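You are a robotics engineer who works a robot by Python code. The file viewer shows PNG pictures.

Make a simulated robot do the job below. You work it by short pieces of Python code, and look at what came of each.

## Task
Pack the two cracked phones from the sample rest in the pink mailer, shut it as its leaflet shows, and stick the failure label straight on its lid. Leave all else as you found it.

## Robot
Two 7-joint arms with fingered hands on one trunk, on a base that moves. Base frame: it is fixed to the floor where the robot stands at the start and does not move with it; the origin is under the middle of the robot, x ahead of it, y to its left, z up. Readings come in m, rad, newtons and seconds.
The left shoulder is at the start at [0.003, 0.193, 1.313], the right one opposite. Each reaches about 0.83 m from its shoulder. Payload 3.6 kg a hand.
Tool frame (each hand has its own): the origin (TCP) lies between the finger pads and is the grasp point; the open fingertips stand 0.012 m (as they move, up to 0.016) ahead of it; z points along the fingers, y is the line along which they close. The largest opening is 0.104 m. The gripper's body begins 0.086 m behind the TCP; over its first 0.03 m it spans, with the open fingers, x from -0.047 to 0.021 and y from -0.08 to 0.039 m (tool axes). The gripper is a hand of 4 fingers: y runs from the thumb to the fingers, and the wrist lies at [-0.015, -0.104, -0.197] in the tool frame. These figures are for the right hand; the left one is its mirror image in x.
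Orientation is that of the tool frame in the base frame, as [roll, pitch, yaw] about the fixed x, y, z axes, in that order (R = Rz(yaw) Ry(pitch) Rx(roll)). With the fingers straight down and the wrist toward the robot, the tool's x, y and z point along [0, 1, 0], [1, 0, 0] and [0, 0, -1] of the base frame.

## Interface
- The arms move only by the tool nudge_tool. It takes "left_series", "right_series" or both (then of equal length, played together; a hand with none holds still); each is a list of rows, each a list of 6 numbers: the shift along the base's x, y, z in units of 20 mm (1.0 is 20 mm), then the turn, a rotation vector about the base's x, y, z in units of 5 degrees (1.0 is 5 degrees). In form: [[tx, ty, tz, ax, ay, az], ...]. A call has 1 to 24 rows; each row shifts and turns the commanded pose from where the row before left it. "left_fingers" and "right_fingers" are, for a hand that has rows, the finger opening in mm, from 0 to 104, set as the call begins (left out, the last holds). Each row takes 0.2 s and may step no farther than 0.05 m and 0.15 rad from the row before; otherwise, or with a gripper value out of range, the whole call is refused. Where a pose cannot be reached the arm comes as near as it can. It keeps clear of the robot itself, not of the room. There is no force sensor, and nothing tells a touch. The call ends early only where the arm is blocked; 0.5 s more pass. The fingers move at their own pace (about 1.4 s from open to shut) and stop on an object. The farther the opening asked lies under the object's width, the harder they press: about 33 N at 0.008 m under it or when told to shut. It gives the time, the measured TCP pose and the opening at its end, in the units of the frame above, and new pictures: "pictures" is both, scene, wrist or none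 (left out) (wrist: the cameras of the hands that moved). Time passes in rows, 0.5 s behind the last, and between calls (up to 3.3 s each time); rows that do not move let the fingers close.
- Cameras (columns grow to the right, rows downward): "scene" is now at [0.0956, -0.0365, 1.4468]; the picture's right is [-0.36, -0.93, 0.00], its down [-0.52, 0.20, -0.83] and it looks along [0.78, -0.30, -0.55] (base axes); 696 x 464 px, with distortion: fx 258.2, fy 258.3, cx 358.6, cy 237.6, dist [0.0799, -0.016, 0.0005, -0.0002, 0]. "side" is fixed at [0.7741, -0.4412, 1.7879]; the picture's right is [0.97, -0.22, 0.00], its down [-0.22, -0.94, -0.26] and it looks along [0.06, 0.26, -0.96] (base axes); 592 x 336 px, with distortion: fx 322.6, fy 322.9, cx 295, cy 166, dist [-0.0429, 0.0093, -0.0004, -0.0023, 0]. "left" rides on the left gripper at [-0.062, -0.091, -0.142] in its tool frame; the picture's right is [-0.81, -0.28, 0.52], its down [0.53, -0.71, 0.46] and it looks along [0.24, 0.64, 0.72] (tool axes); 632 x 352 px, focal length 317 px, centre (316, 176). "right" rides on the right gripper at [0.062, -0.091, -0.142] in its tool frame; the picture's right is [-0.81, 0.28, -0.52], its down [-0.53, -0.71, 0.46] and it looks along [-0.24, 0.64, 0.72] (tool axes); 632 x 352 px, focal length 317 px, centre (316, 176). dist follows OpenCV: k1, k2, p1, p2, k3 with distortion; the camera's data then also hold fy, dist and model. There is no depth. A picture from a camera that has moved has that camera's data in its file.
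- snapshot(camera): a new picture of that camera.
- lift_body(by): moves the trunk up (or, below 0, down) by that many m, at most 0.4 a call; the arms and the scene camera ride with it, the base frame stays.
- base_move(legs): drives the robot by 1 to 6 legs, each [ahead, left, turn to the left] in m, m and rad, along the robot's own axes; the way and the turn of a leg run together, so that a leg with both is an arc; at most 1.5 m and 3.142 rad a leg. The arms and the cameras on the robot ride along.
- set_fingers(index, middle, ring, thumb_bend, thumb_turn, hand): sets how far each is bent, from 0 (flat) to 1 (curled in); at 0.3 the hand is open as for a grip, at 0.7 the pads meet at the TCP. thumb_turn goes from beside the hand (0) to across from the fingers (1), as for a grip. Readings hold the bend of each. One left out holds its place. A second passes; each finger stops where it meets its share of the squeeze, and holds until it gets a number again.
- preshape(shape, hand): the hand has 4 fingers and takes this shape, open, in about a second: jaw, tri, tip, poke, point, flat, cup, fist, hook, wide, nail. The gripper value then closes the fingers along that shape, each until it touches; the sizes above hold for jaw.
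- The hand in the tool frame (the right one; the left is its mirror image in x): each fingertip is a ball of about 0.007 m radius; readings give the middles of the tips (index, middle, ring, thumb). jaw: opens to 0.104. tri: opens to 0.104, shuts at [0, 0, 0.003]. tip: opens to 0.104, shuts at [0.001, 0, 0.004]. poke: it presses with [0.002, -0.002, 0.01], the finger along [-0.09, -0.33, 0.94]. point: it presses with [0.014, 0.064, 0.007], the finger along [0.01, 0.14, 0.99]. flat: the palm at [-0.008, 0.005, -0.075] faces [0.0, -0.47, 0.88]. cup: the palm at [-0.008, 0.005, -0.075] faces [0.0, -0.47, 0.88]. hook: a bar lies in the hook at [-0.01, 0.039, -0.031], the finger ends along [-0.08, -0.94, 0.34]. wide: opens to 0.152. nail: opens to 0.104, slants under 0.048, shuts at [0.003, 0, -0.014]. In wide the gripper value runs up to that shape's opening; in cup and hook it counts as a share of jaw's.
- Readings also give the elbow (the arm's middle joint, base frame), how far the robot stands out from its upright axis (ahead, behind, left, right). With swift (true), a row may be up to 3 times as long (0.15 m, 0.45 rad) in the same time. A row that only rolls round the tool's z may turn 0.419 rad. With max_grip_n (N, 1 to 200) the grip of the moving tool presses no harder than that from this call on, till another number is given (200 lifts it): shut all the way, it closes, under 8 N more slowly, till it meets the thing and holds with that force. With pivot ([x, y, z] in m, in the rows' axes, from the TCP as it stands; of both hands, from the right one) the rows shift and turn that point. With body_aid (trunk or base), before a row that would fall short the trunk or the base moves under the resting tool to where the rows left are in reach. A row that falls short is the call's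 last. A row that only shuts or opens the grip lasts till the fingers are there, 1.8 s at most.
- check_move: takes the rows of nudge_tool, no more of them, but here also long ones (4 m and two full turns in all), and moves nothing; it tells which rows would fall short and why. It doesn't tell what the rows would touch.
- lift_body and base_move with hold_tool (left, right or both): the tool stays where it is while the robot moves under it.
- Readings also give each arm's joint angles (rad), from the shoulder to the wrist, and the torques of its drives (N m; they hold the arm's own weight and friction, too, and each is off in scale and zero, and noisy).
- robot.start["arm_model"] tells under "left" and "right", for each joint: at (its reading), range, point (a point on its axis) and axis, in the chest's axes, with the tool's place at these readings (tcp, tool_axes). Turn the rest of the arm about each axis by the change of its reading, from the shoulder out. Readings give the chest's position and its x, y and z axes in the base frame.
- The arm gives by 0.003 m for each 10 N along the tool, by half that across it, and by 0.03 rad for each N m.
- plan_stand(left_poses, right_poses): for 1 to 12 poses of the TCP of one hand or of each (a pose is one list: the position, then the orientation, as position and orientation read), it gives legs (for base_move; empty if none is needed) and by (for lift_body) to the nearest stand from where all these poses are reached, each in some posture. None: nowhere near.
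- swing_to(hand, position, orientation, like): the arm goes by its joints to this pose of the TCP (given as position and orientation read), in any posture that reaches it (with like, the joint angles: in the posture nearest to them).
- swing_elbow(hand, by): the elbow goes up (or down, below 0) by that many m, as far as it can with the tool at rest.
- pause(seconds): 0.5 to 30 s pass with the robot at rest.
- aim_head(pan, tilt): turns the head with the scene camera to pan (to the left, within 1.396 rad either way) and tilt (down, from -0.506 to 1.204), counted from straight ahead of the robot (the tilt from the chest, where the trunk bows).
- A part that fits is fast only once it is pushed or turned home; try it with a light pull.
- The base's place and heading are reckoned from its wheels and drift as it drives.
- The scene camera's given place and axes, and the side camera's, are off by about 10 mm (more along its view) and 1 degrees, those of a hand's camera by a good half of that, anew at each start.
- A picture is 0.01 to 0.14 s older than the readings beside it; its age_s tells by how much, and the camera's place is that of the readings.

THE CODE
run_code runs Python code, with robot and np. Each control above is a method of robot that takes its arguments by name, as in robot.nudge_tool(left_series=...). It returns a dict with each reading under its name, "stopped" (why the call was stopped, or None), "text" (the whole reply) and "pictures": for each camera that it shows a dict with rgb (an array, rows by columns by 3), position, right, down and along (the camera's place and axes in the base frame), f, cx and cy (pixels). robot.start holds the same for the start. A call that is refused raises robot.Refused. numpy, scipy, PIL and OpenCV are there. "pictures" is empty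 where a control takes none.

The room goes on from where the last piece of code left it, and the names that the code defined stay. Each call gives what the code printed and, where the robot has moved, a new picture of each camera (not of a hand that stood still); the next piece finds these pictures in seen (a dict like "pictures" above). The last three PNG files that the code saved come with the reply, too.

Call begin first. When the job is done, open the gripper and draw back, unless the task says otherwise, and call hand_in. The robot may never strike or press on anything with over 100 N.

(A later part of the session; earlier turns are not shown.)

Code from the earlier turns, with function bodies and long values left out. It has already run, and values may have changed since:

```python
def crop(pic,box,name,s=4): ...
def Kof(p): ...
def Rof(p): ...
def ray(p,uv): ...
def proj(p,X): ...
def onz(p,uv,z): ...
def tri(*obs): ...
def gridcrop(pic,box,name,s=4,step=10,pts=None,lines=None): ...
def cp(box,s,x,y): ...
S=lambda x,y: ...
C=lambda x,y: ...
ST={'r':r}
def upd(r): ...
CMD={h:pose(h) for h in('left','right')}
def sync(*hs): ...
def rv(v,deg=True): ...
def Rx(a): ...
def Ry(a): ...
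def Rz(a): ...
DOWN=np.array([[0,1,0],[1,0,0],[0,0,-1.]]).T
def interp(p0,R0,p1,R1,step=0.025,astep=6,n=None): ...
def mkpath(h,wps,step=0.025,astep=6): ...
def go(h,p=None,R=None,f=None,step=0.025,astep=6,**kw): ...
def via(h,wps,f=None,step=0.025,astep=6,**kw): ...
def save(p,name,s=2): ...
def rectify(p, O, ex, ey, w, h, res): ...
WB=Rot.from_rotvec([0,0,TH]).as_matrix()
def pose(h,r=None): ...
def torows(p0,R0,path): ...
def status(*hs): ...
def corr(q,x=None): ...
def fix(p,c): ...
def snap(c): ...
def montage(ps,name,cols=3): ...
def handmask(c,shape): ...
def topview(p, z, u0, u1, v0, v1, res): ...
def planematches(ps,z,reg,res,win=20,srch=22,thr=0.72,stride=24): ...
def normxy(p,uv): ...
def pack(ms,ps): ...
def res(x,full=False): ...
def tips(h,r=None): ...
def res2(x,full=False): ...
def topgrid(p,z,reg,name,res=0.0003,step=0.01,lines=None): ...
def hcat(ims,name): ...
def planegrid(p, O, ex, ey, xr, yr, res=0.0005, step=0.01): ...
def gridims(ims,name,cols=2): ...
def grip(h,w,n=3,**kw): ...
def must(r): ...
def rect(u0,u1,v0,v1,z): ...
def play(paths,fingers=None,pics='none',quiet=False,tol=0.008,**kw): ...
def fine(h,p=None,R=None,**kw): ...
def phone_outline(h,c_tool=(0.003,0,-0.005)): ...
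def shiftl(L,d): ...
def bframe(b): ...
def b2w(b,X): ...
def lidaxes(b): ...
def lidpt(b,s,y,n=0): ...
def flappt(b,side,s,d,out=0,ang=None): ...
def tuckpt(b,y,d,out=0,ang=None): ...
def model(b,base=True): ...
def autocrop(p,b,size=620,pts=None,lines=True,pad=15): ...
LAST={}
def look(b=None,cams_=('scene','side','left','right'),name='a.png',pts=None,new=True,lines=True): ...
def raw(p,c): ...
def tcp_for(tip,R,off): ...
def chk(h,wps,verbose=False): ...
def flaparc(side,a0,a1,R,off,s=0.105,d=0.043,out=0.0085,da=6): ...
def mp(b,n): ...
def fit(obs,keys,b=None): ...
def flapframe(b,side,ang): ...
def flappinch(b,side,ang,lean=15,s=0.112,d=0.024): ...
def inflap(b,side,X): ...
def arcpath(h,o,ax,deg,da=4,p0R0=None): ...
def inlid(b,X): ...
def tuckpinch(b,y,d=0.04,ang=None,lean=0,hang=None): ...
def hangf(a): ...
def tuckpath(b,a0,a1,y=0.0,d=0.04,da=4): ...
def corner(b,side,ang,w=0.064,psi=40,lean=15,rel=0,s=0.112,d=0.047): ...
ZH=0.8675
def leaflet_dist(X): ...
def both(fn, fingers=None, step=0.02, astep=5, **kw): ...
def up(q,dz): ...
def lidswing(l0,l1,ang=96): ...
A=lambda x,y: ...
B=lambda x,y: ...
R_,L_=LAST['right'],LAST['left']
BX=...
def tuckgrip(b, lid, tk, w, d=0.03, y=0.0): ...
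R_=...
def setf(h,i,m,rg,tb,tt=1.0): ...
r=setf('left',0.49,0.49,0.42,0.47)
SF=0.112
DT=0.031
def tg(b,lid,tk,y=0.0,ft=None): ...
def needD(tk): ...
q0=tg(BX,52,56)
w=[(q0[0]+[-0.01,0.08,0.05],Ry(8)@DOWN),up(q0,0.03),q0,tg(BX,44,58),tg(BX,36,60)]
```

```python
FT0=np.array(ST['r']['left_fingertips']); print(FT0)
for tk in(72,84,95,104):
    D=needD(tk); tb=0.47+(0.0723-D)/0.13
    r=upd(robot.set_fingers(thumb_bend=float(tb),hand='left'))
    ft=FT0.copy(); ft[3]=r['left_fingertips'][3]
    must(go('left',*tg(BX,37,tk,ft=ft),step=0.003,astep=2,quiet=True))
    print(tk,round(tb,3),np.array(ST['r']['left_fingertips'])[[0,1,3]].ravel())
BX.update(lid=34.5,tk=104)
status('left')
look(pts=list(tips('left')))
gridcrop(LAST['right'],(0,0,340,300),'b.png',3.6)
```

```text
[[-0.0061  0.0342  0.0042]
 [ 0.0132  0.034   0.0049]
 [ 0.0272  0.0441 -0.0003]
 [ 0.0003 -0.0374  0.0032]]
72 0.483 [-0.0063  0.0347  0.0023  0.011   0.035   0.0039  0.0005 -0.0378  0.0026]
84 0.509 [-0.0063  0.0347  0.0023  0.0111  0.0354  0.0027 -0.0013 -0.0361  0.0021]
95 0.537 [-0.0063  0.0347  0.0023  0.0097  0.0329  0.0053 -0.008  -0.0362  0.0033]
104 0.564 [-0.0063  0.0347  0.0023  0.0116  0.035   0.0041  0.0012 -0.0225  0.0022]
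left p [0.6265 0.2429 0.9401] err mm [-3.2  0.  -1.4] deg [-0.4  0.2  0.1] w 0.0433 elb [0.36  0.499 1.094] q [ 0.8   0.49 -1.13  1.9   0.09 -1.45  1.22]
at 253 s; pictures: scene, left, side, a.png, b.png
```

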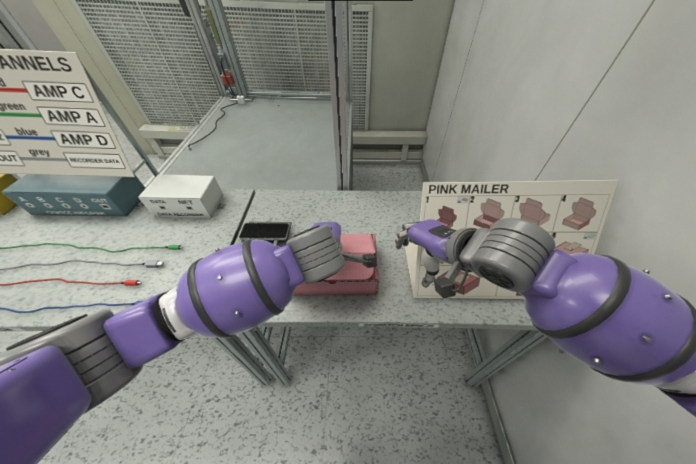

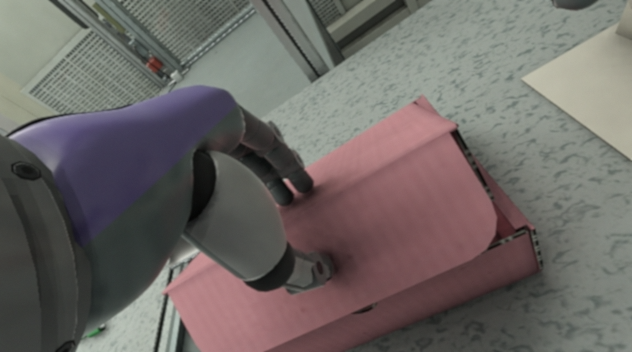

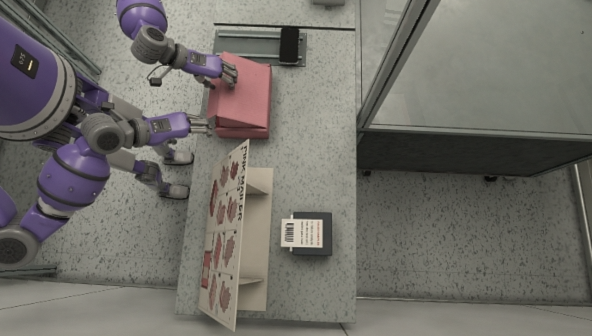

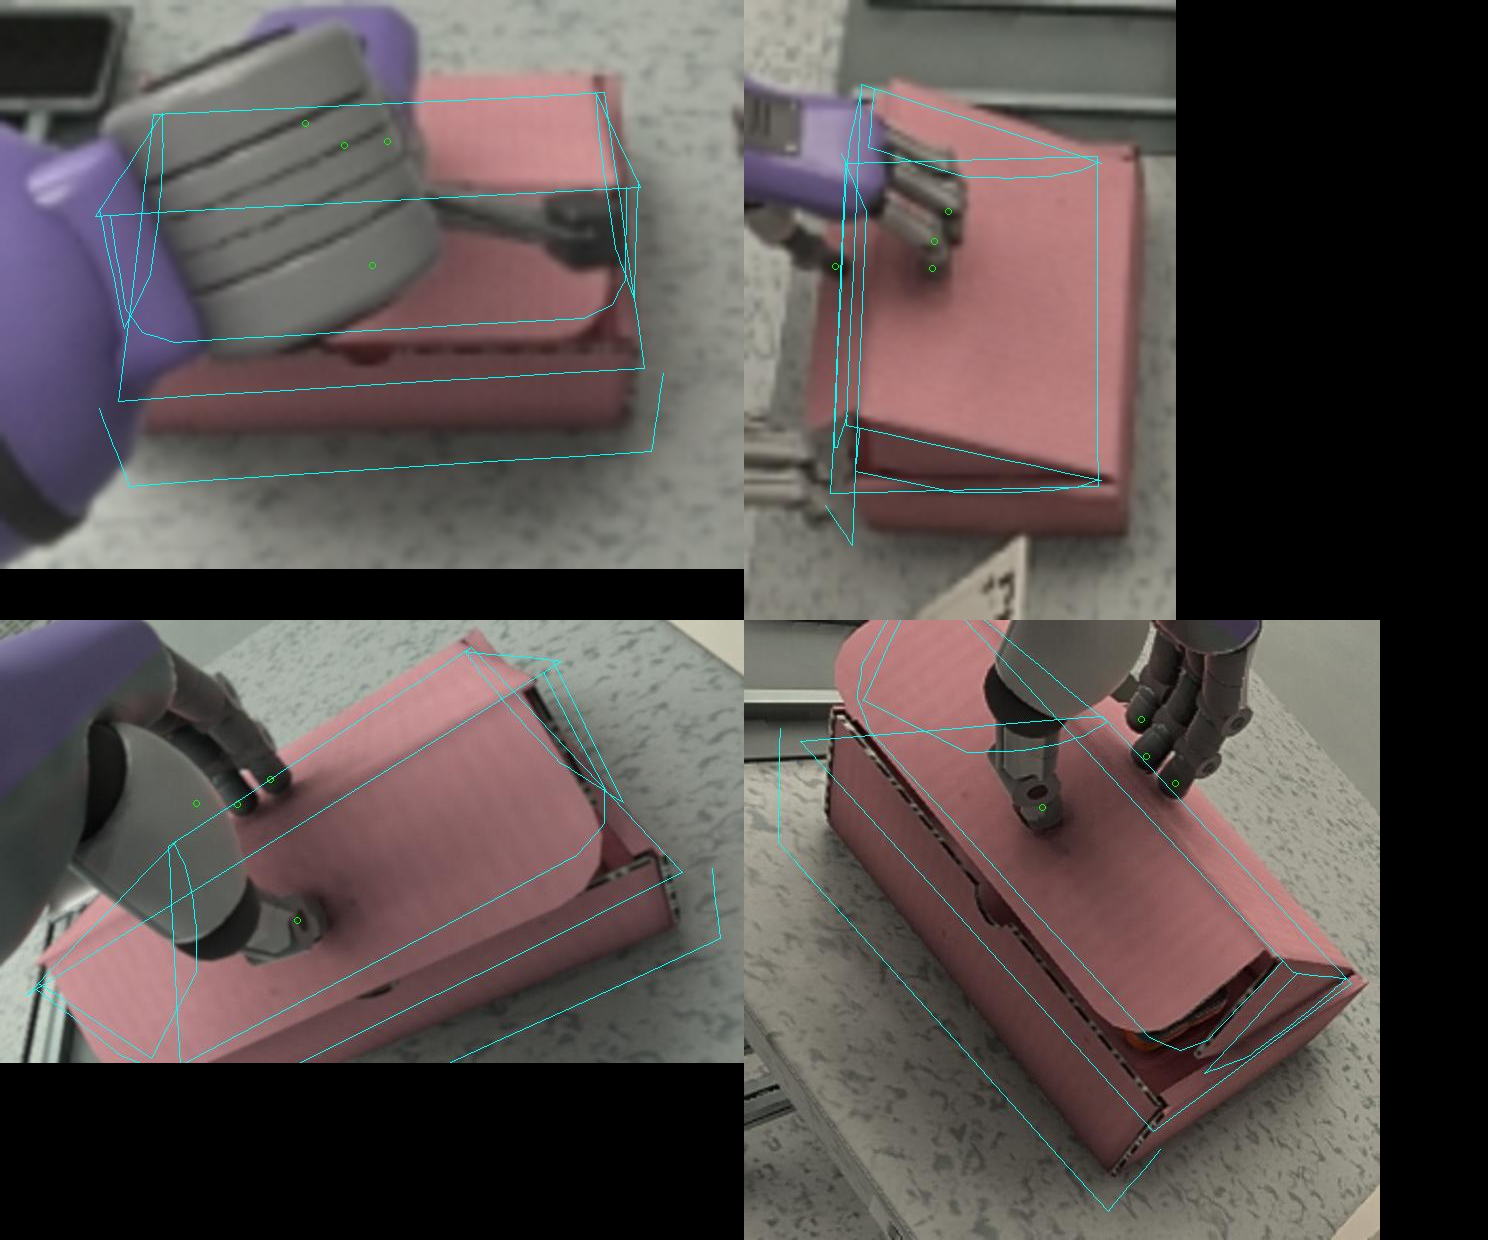

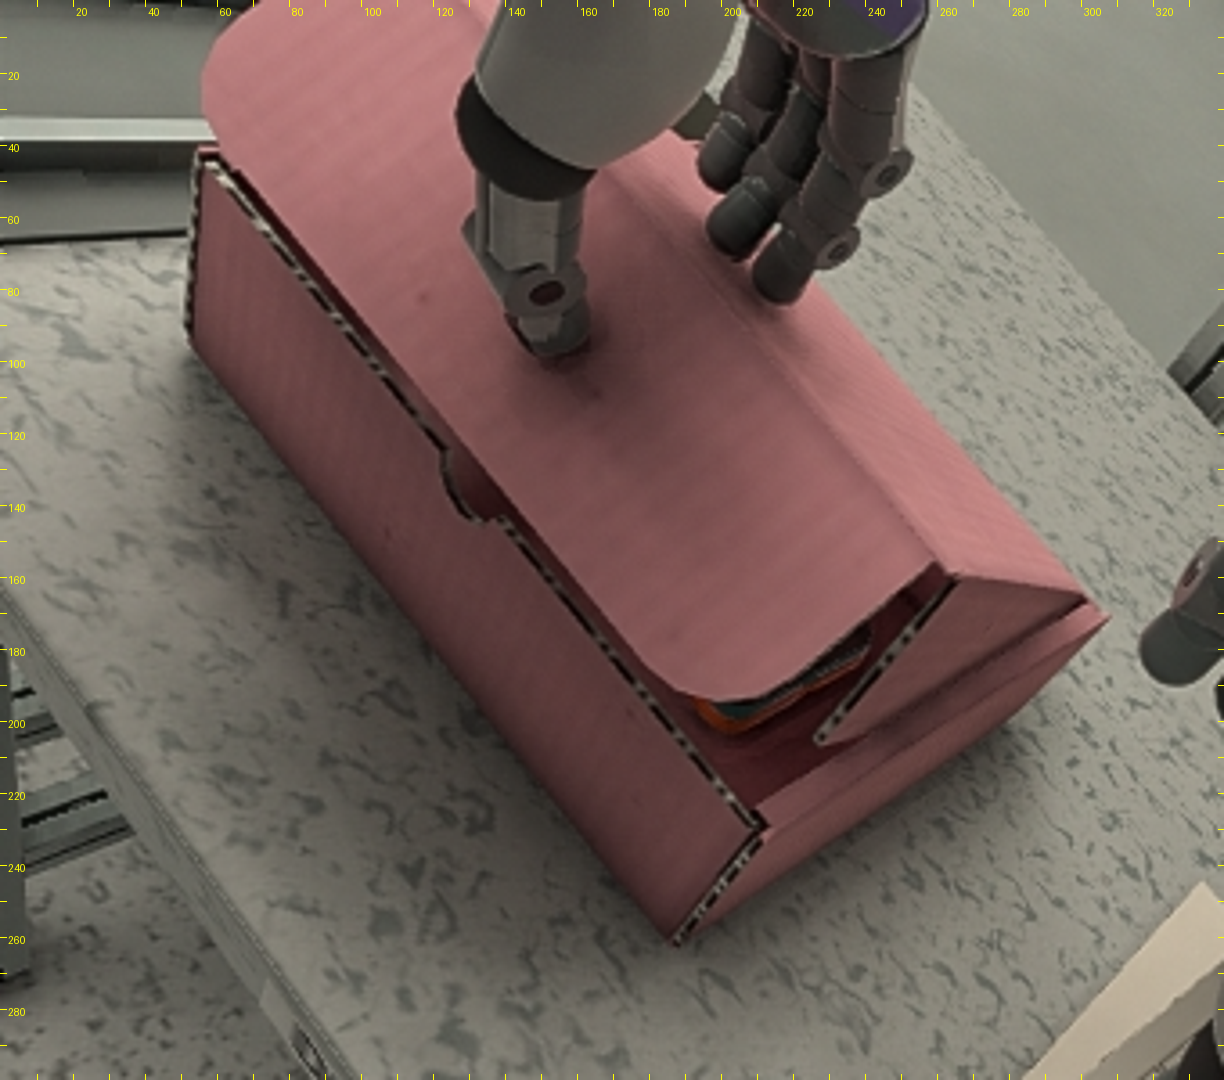

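```python
A=lambda x,y:cp((0,0),3.6,x,y); R_,L_=LAST['right'],LAST['left']
TP=[(-.1,0),(-.1,.040),(-.097,.051),(-.089,.059),(-.077,.062),(.077,.062),(.089,.059),(.097,.051),(.1,.040),(.1,0)]
_mp=mp
def mp(b,n):
    if n=='tL': return tuckpt(b,.077,.062)
    if n=='tR': return tuckpt(b,-.077,.062)
    return _mp(b,n)
BX.update(u=0.765,yaw=1,tk=80)
BX=fit([(R_,'FLt',A(205,160)),(R_,'FLb',A(190,345)),(R_,'FRt',A(762,828)),(R_,'FRb',A(677,946)),(R_,'LR',A(952,575)),(R_,'fr1',A(818,740)),(R_,'tR',A(645,660)),
 (L_,'FRt',(531,230)),(L_,'LL',(165,292)),(L_,'LR',(457,125))],['u','v','yaw','lid','fr','tk'])
look(new=False)
T=tips('left'); print(inlid(BX,T)); 
def intuck(b,X):
    c=tuckpt(b,0,0); ed=tuckpt(b,0,1)-c; eo=tuckpt(b,0,0,1)-c; return (X-c)@np.array([ed,eo]).T
print(intuck(BX,T[3]))
```

```text
{'u': 0.7652, 'v': 0.2514, 'yaw': 0.655, 'lid': 31.35, 'fl': 90.3483, 'fr': 91.6664, 'tk': 71.2684}
[[1.3, 0.1], [-0.4, 0.4], [0.3, 3.6], [-1.8, 1.8], [2.4, 2.9], [-0.5, 0.3], [-0.8, 1.7], [-3.0, -0.6], [-2.2, 0.1], [-1.4, 0.1]]
[[ 0.1277 -0.011  -0.01  ]
 [ 0.1272  0.0069 -0.0082]
 [ 0.1237  0.023  -0.0167]
 [ 0.1724 -0.0071  0.0261]]
[0.0302 0.0077]
at 253 s; pictures: a.png
```

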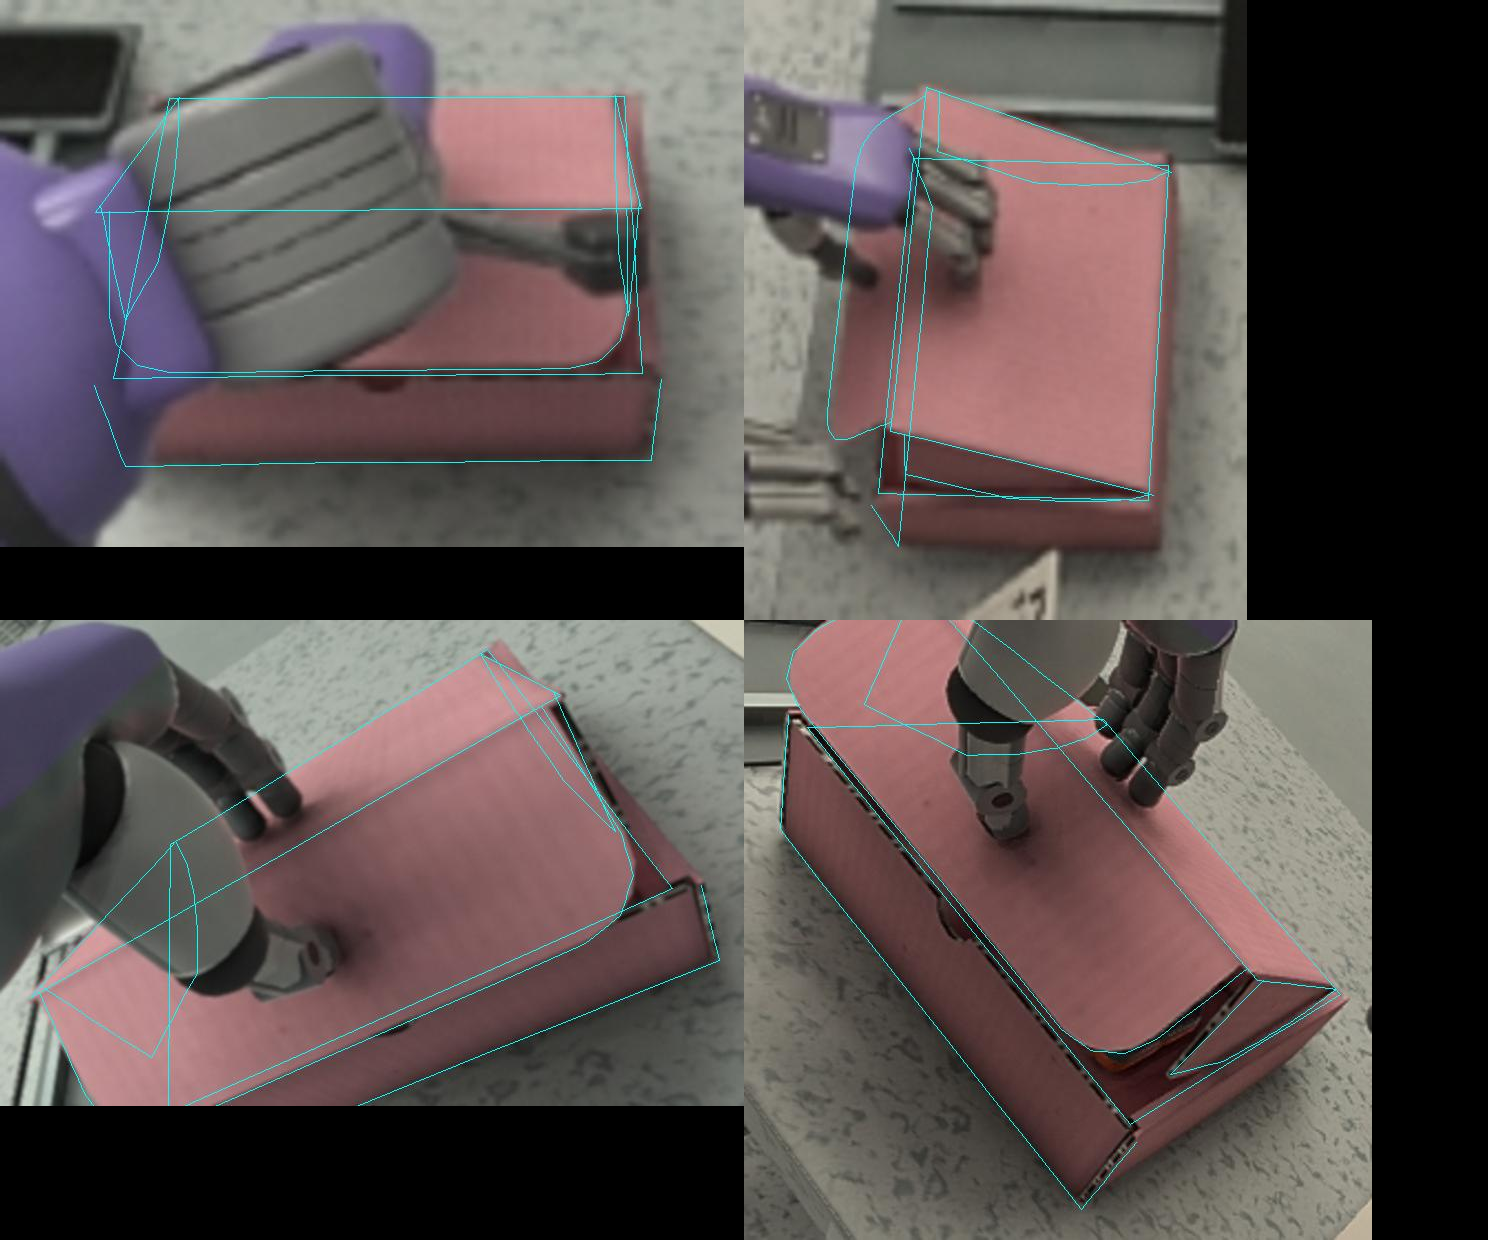

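```python
r=upd(robot.set_fingers(thumb_bend=0.36,hand='left'))
o,es,ev,en=lidaxes(BX)
p_,R_=CMD['left']
must(via('left',[(p_-en*0.025,R_),(p_-en*0.05+[0,0,0.03],R_)],step=0.006))
r=grip('left',104,3,max_grip_n=15); print(r['left_shape'],r['left_fingertips'])
def brace(b,lid,y=0.0,ft=None,zf=-0.014):
    # fingertips behind the back wall, thumb tip on the lid's top
    ft=np.array(ST['r']['left_fingertips']) if ft is None else ft
    f=ft[:2].mean(0)*[0,1,1]; t=ft[3]*[0,1,1]; D=np.linalg.norm(f-t)
    c=dict(b,lid=lid); o,es,ev,en=lidaxes(c)
    F=b2w(c,[0.0095,y,zf]); sF,_,nF=inlid(c,F)[0]; T=lidpt(c,sF+np.sqrt(D*D-(nF+0.009)**2),y,-0.009)
    a=(F-T)/D; at=(f-t)/D
    R=np.array([ev,a,np.cross(ev,a)]).T@np.array([[1,0,0],at,np.cross([1,0,0],at)])
    return F-R@f,R
for l in(45,33,17,2):
    q=brace(BX,l); print(l,q[0],q[1][:,2],q[0]+q[1]@[0.015,-0.104,-0.197]); chk('left',[q],True)
BX.update(lid=45,tk=60)
look()
```

```text
left p [0.6527 0.2425 1.012 ] err mm [-3.  -0.7 -2.2] deg [-0.3  0.2  0.1] w 0.0726 elb [0.388 0.497 1.124] q [ 0.93  0.47 -1.05  1.93  0.24 -1.57  1.13]
jaw [[-0.0058, 0.0583, 0.0028], [0.0111, 0.0593, 0.0035], [0.0265, 0.0596, 0.0021], [0.0001, -0.0599, 0.0019]]
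45 [0.7396 0.2511 0.9007] [-0.7692 -0.0088 -0.6389] [0.8245 0.2671 1.1066]
left hand would fall short: row 1 (row 1: the arm is stretched; short by 0.037 m and 0.262 rad; the last pose is in reach with the trunk moved by -0.15 m; with body_aid the robot looks for a place from which the rows are in reach)
left fingertips at the last pose, as now bent (base frame): [[0.81, 0.036, 0.853], [0.814, 0.052, 0.852], [0.821, 0.067, 0.853], [0.74, 0.06, 0.944]]
33 [0.7316 0.251  0.8937] [-0.6418 -0.0073 -0.7668] [0.7782 0.2665 1.1115]
left hand would fall short: row 1 (row 1: the arm is stretched; short by 0.021 m and 0.122 rad; the last pose is in reach with the trunk moved by -0.15 m; with body_aid the robot looks for a place from which the rows are in reach)
left fingertips at the last pose, as now bent (base frame): [[0.81, 0.036, 0.853], [0.814, 0.052, 0.852], [0.821, 0.067, 0.853], [0.725, 0.063, 0.929]]
17 [0.7232 0.2509 0.882 ] [-0.4369 -0.005  -0.8995] [0.7155 0.2658 1.1047]
every row is in reach
left fingertips at the last pose, as now bent (base frame): [[0.81, 0.036, 0.853], [0.814, 0.052, 0.852], [0.82, 0.067, 0.854], [0.709, 0.067, 0.905]]
2 [0.718  0.2509 0.8692] [-0.2147 -0.0025 -0.9767] [0.6585 0.2652 1.0839]
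every row is in reach
left fingertips at the last pose, as now bent (base frame): [[0.81, 0.036, 0.853], [0.814, 0.052, 0.852], [0.82, 0.067, 0.854], [0.7, 0.07, 0.879]]
at 259 s; pictures: scene, left, side, a.png
```

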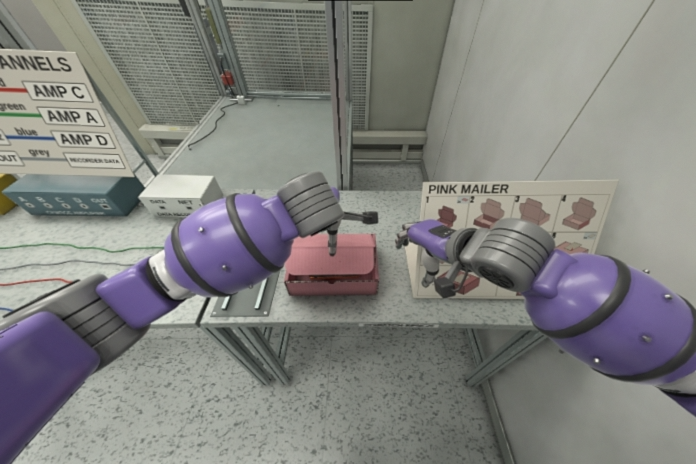

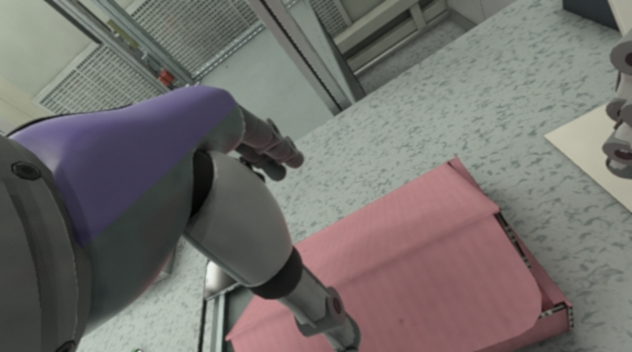

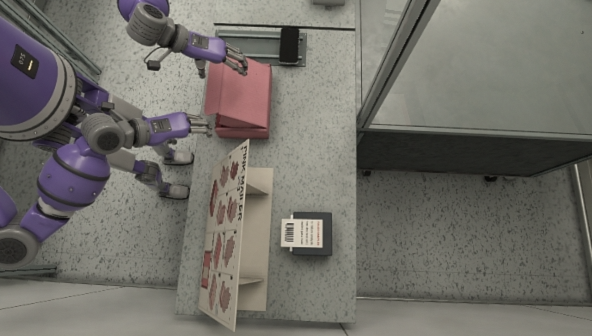

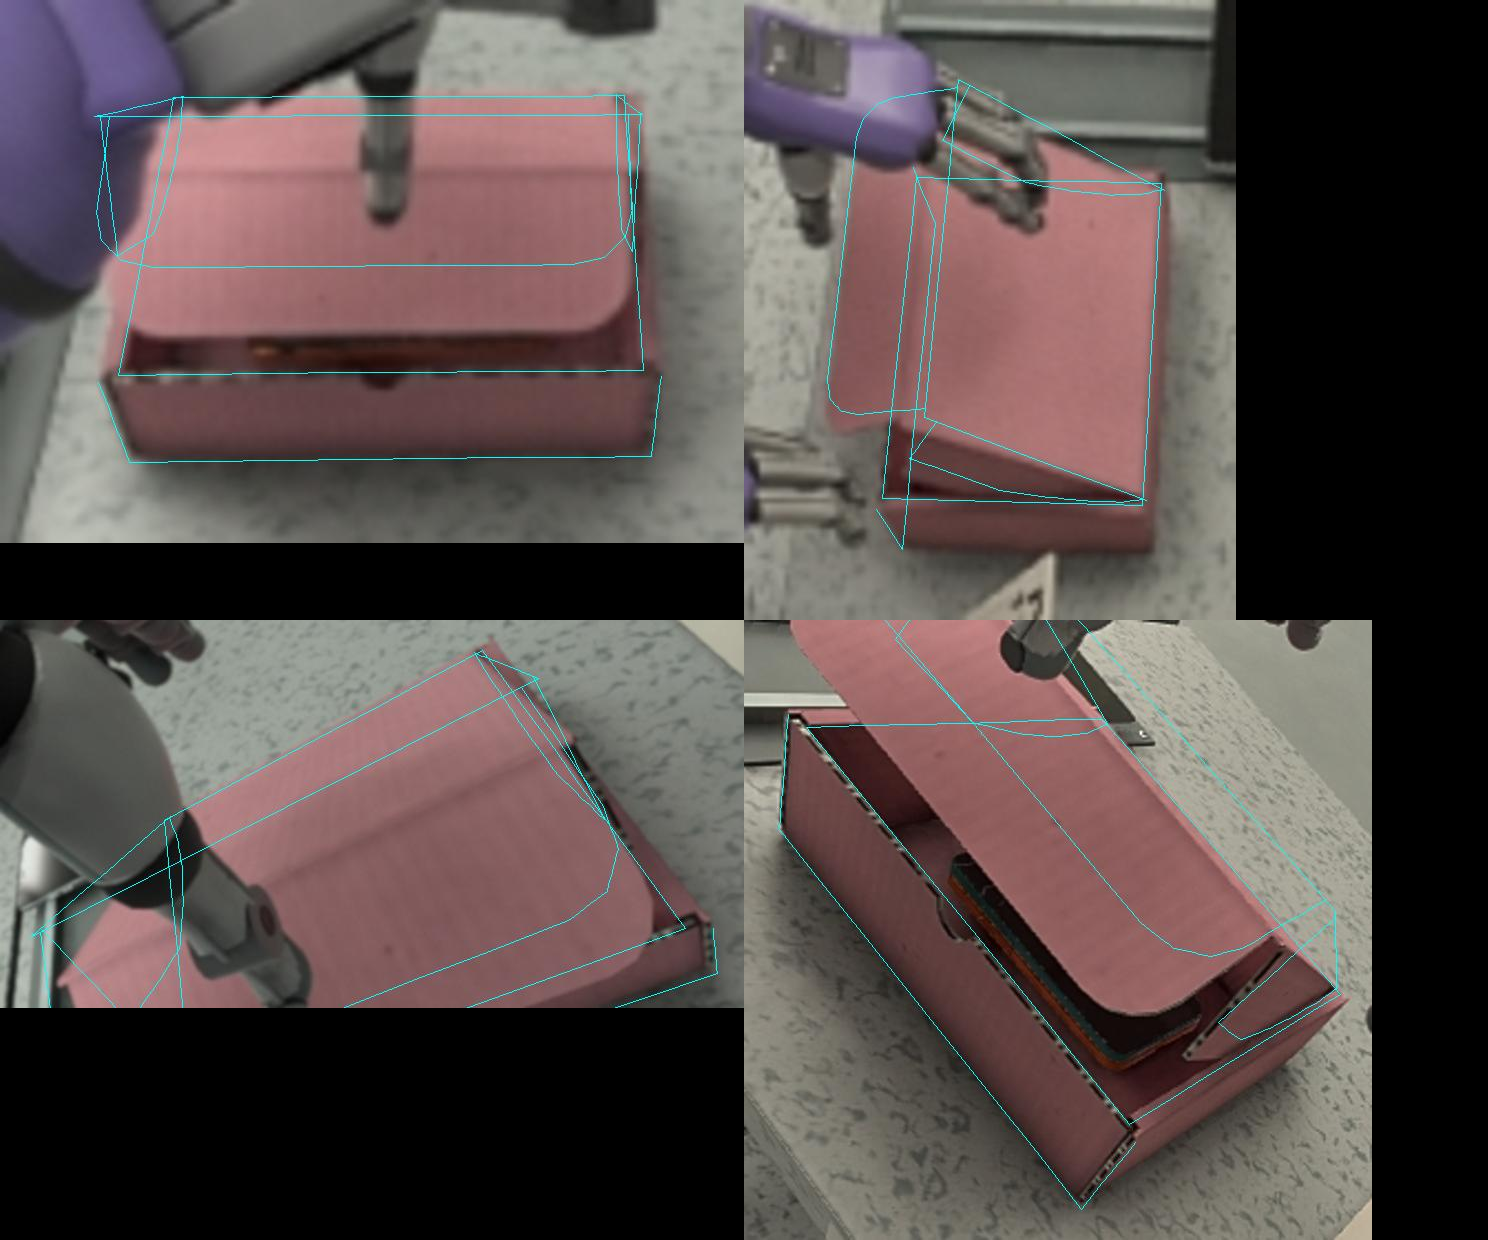

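```python
BX.update(lid=35.5,tk=60)
r=upd(robot.lift_body(by=-0.15,hold_tool='both'))
status(); print(WB.T@r['chest position'],r['chest axes'],r['stands out'],r['robot x, y, heading'],r['trunk travel left (down, up)'])
sync()
for l in(36,28,17):
    q=brace(BX,l); chk('left',[q],True)
look()
```

```text
left p [0.6545 0.242  1.0142] err mm [-1.2 -1.2 -0. ] deg [-0.3 -0.4  0.2] w 0.1015 elb [0.439 0.492 1.058] q [ 1.18  0.44 -0.94  2.17  0.27 -1.84  1.1 ]
right p [0.578  0.0726 0.992 ] err mm [-2.   2.6  2. ] deg [0.1 0.2 0.2] w 0.0782 elb [ 0.331 -0.231  1.05 ] q [ 0.74  0.85 -0.57  2.49  0.57 -1.38  0.64]
[0.2035 0.1832 1.2498] [[0.9081, -0.2304, -0.3496], [0.2459, 0.9693, 0.0], [0.3389, -0.086, 0.9369]] [0.555, 0.26, 0.377, 0.491] [0.2155, 0.132, -0.245] [-0.468, 0.068]
every row is in reach
left fingertips at the last pose, as now bent (base frame): [[0.811, 0.037, 0.853], [0.815, 0.054, 0.851], [0.822, 0.069, 0.853], [0.73, 0.064, 0.933]]
every row is in reach
left fingertips at the last pose, as now bent (base frame): [[0.81, 0.037, 0.852], [0.815, 0.054, 0.851], [0.821, 0.069, 0.853], [0.721, 0.067, 0.922]]
every row is in reach
left fingertips at the last pose, as now bent (base frame): [[0.81, 0.037, 0.852], [0.815, 0.054, 0.851], [0.821, 0.069, 0.853], [0.711, 0.069, 0.905]]
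at 260 s; pictures: scene, side, a.png
```

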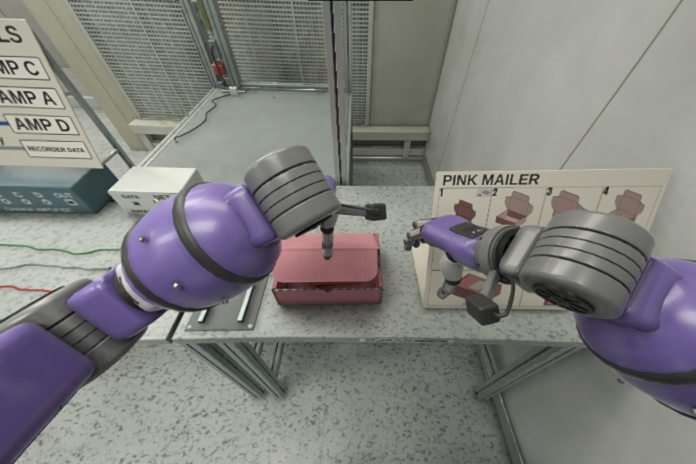

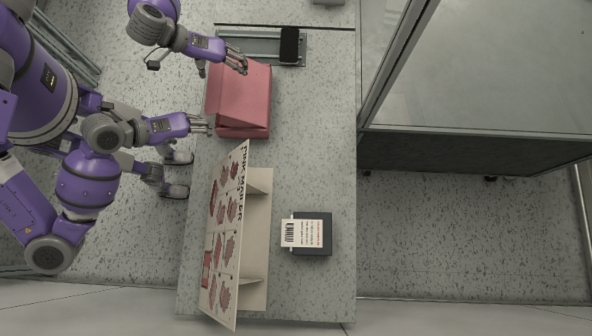

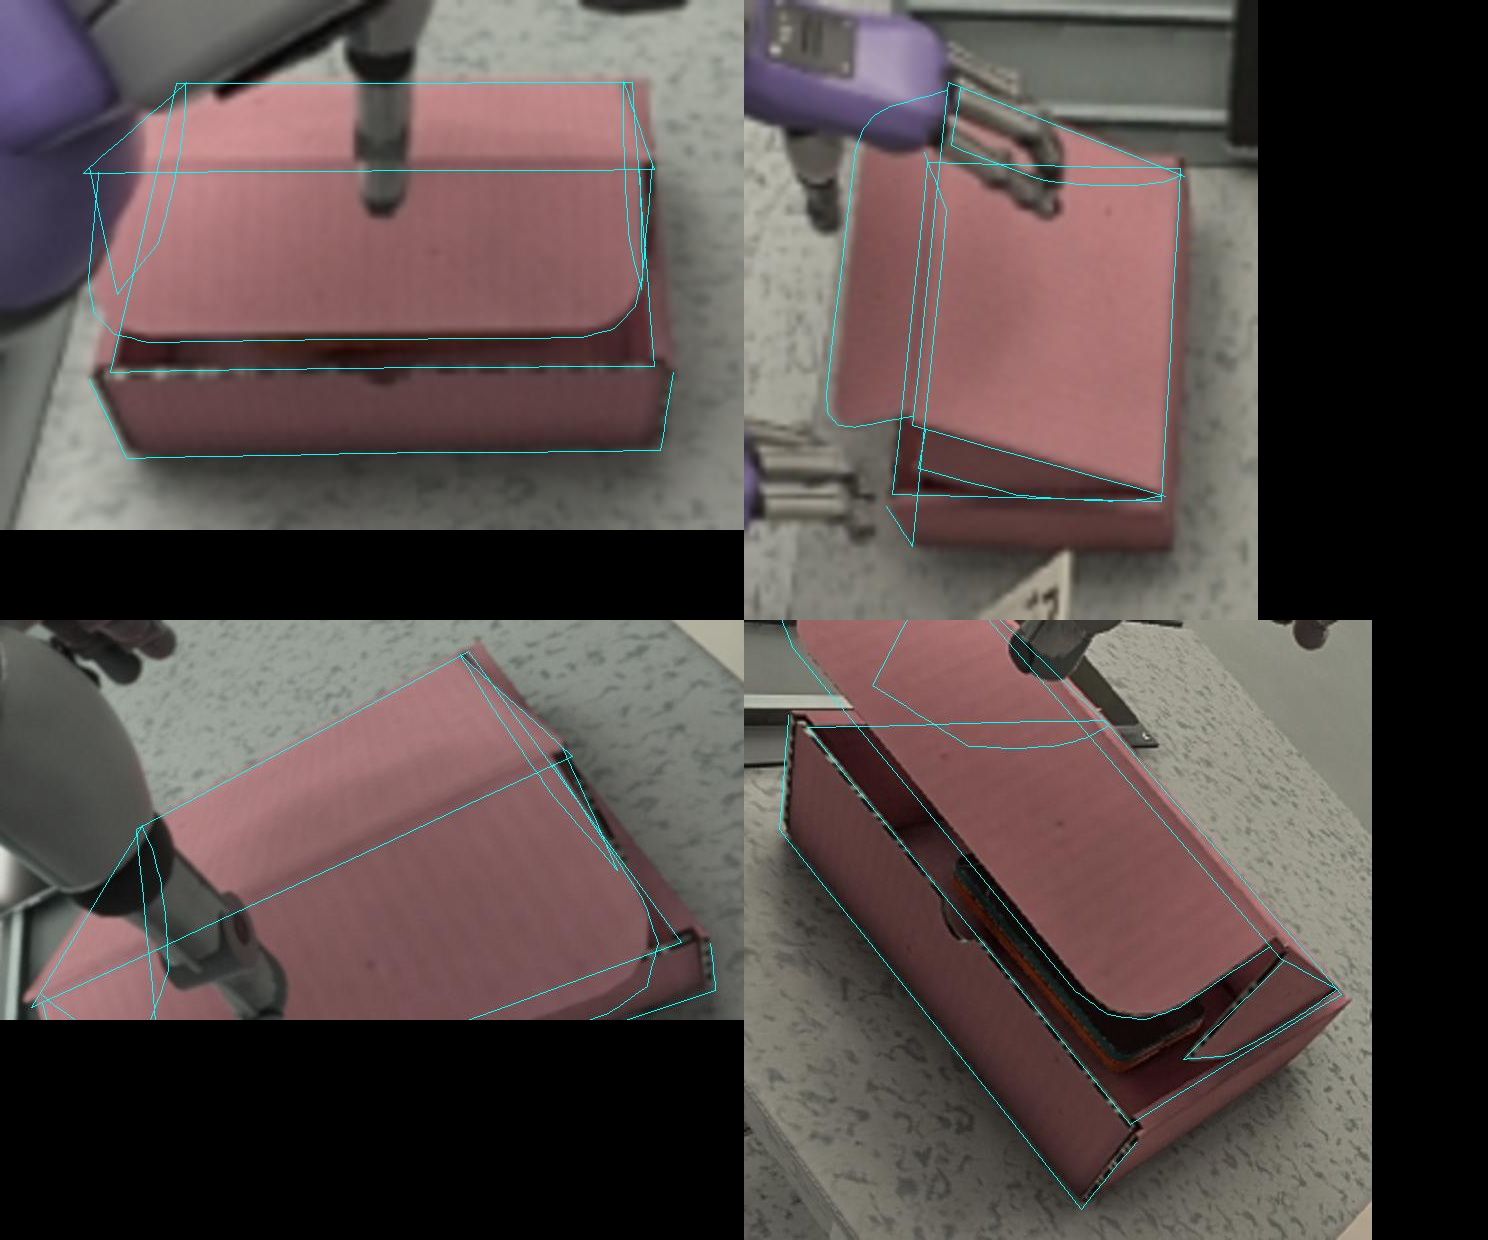

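```python
BX.update(lid=36,u=0.766)
r=setf('left',0.3,0.3,0.3,0.3); FTL=np.array(r['left_fingertips']); print(FTL)
qb=brace(BX,38,ft=FTL)
w=[(qb[0]+[0.0,0,0.075],qb[1]),(qb[0]+[0.012,0,0.03],qb[1]),(qb[0]+[0.008,0,0.0],qb[1])]
assert chk('left',w)
must(via('left',w,step=0.012,astep=5))
print(inlid(BX,tips('left')),(tips('left')-bframe(BX)[0]))
r=upd(robot.preshape(shape='poke',hand='right')); print(r['right_fingertips'])
TIPR=np.array(r['right_fingertips'][0])
RP_=Ry(-55)@DOWN
def push(lid,tk,d=0.043,out=0.0085,y=0.0): return tuckpt(dict(BX,lid=lid),y,d,out,tk)-RP_@TIPR,RP_
w=[([0.55,0.12,1.0],Ry(-35)@Rz(10)@DOWN),push(36,58,out=0.035)]
print(chk('right',w+[push(36,80),push(33,105),push(20,105)]))
```

```text
[[-0.0059  0.0539  0.0032]
 [ 0.0111  0.0593  0.0035]
 [ 0.0265  0.0596  0.0021]
 [ 0.0001 -0.0599  0.0019]]
left hand would fall short: row 2, 3 (row 2: the arm is stretched; short by 0.022 m and 0.0 rad; the last pose is in reach with the trunk moved by -0.05 m; with body_aid the robot looks for a place from which the rows are in reach)
left fingertips at the last pose, as now bent (base frame): [[0.819, 0.035, 0.853], [0.825, 0.051, 0.85], [0.832, 0.066, 0.851], [0.742, 0.061, 0.934]]
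Traceback (most recent call last):
  File "code62", line 6, in <module>
    assert chk('left',w)
           ~~~^^^^^^^^^^
AssertionError
at 262 s; pictures: scene, side
```

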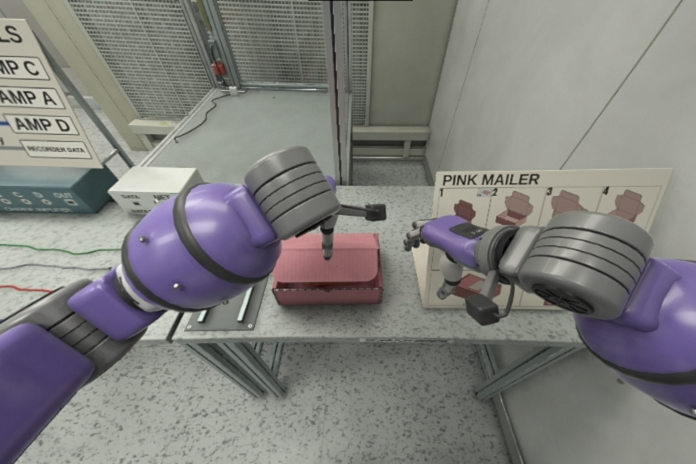

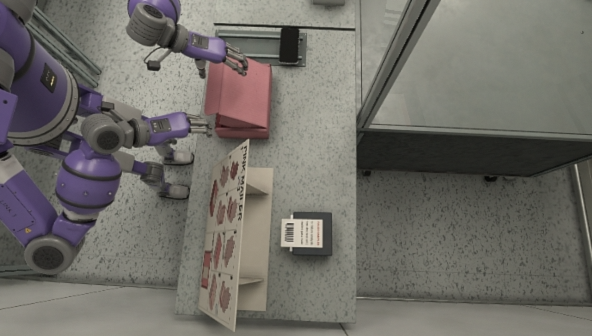

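```python
r=upd(robot.preshape(shape='poke',hand='right')); print(r['right_fingertips'])
TIPR=np.array(r['right_fingertips'][0])
RP_=Ry(-55)@DOWN
def push(lid,tk,d=0.043,out=0.0085,y=0.0): return tuckpt(dict(BX,lid=lid),y,d,out,tk)-RP_@TIPR,RP_
w=[([0.57,0.09,0.99],Ry(-30)@Rz(15)@DOWN),([0.56,0.10,0.97],RP_)]
assert chk('right',w)
must(via('right',w))
r=upd(robot.lift_body(by=-0.07,hold_tool='both')); status(); sync()
print(WB.T@r['chest position'])
w=[(qb[0]+[0.0,0,0.075],qb[1]),(qb[0]+[0.012,0,0.03],qb[1]),(qb[0]+[0.008,0,0.0],qb[1])]
print(chk('left',w))
print(chk('right',[push(36,58,out=0.035),push(36,80),push(33,105),push(20,105)]))
```

```text
[[0.0014, 0.0041, 0.0038], [-0.009, -0.0033, -0.0406], [-0.0245, -0.0066, -0.0514], [0.0126, 0.0017, -0.038]]
right hand would fall short: row 1, 2 (row 1: joint 4 at its end (1 is at the shoulder); short by 0.018 m and 0.367 rad; another posture of the arm reaches the last pose; with body_aid the robot looks for a place from which the rows are in reach)
right fingertips at the last pose, as now bent (base frame): [[0.572, -0.048, 0.97], [0.53, -0.048, 0.991], [0.515, -0.061, 0.994], [0.539, -0.028, 0.993]]
Traceback (most recent call last):
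  File "code63", line 7, in <module>
    assert chk('right',w)
           ~~~^^^^^^^^^^^
AssertionError
at 263 s; pictures: scene, right, side
```

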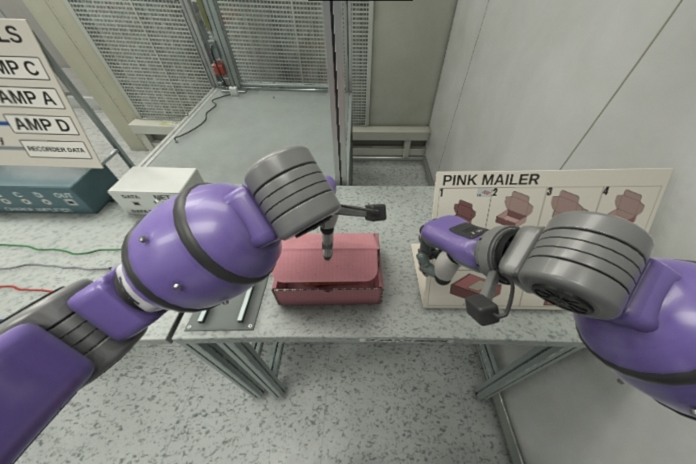

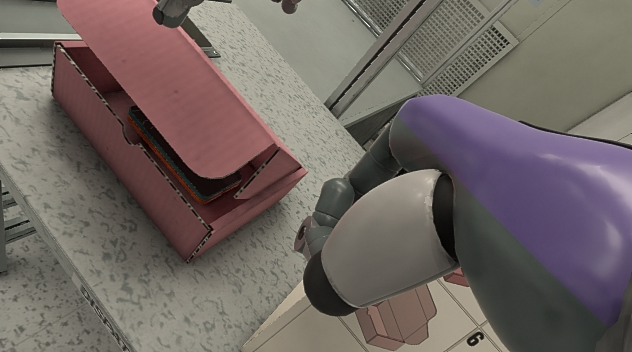

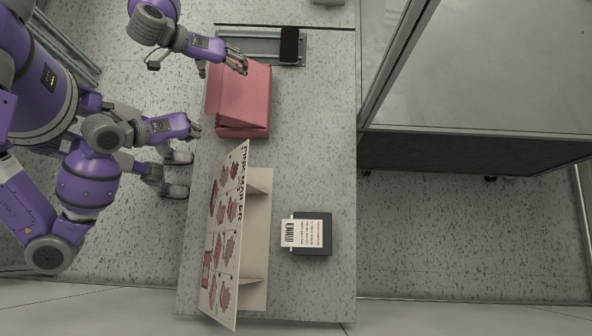

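```python
for l in(36,33,30):
    qb=brace(BX,l,ft=FTL)
    print(l,chk('left',[(qb[0]+[0.0,0,0.075],qb[1]),(qb[0]+[0.006,0,0.025],qb[1]),(qb[0]+[0.005,0,0.0],qb[1])]))
for yaw,pit in((0,55),(20,55),(35,55),(20,45),(0,45)):
    RP_=Rz(yaw)@Ry(-pit)@DOWN
    print(yaw,pit,chk('right',[([0.58,0.17,0.96],Rz(20)@Ry(-20)@DOWN),push(36,58,out=0.03),push(36,80),push(33,105),push(20,105)]))
```

```text
36 True
33 True
30 True
0 55 True
20 55 True
35 55 True
20 45 True
0 45 True
at 263 s; pictures: scene, side
```

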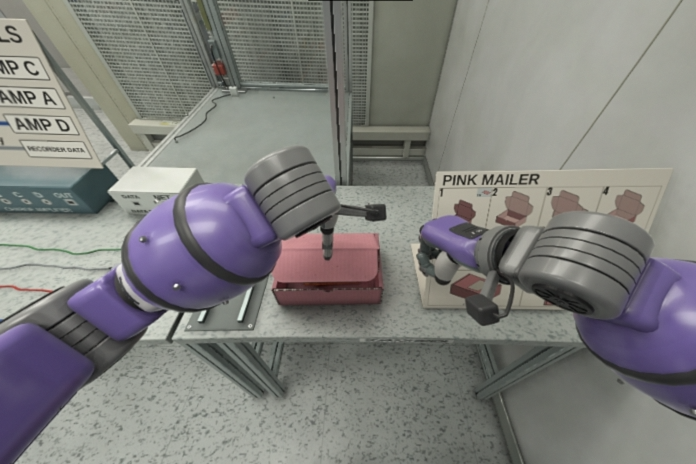

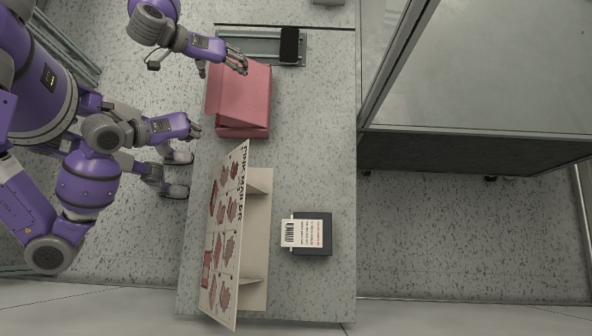

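```python
qb=brace(BX,34.5,ft=FTL)
must(via('left',[(qb[0]+[-0.02,0,0.09],qb[1]),(qb[0]+[0.0,0,0.075],qb[1]),(qb[0]+[0.007,0,0.025],qb[1])],step=0.012,astep=5))
must(go('left',qb[0]+[0.007,0,0.0],step=0.006))
T=tips('left'); print(inlid(BX,T[3]),(T-bframe(BX)[0]))
RP_=Rz(15)@Ry(-50)@DOWN
must(via('right',[([0.575,0.17,0.975],Rz(20)@Ry(-20)@DOWN),push(36,58,out=0.028)],step=0.015))
look(pts=list(tips('left'))+[tips('right')[0]])
```

```text
left p [0.7394 0.2506 0.9169] err mm [-2.7 -0.4 -1.4] deg [ 0.1  0.5 -0.1] w 0.1028 elb [0.523 0.365 1.155] q [ 1.61  0.02 -1.02  0.54  0.98 -1.62  0.43]
left p [0.7421 0.2506 0.8915] err mm [-0.  -0.4 -1.8] deg [-0.1  0.5 -0.1] w 0.103 elb [0.521 0.341 1.156] q [ 1.61 -0.04 -1.02  0.38  0.97 -1.54  0.36]
[[ 0.0928 -0.0004 -0.0102]] [[ 0.0175 -0.0064 -0.0172]
 [ 0.0179  0.0107 -0.0181]
 [ 0.0189  0.0261 -0.0173]
 [-0.0691 -0.0012  0.0629]]
right p [0.5841 0.2471 0.9676] err mm [-0.7  0.5 -0.5] deg [-0.3  0.2 -0.1] w 0.0 elb [ 0.279 -0.084  0.944] q [ 0.49  0.34 -1.12  2.18 -1.   -1.04  1.12]
at 272 s; pictures: scene, right, left, side, a.png
```

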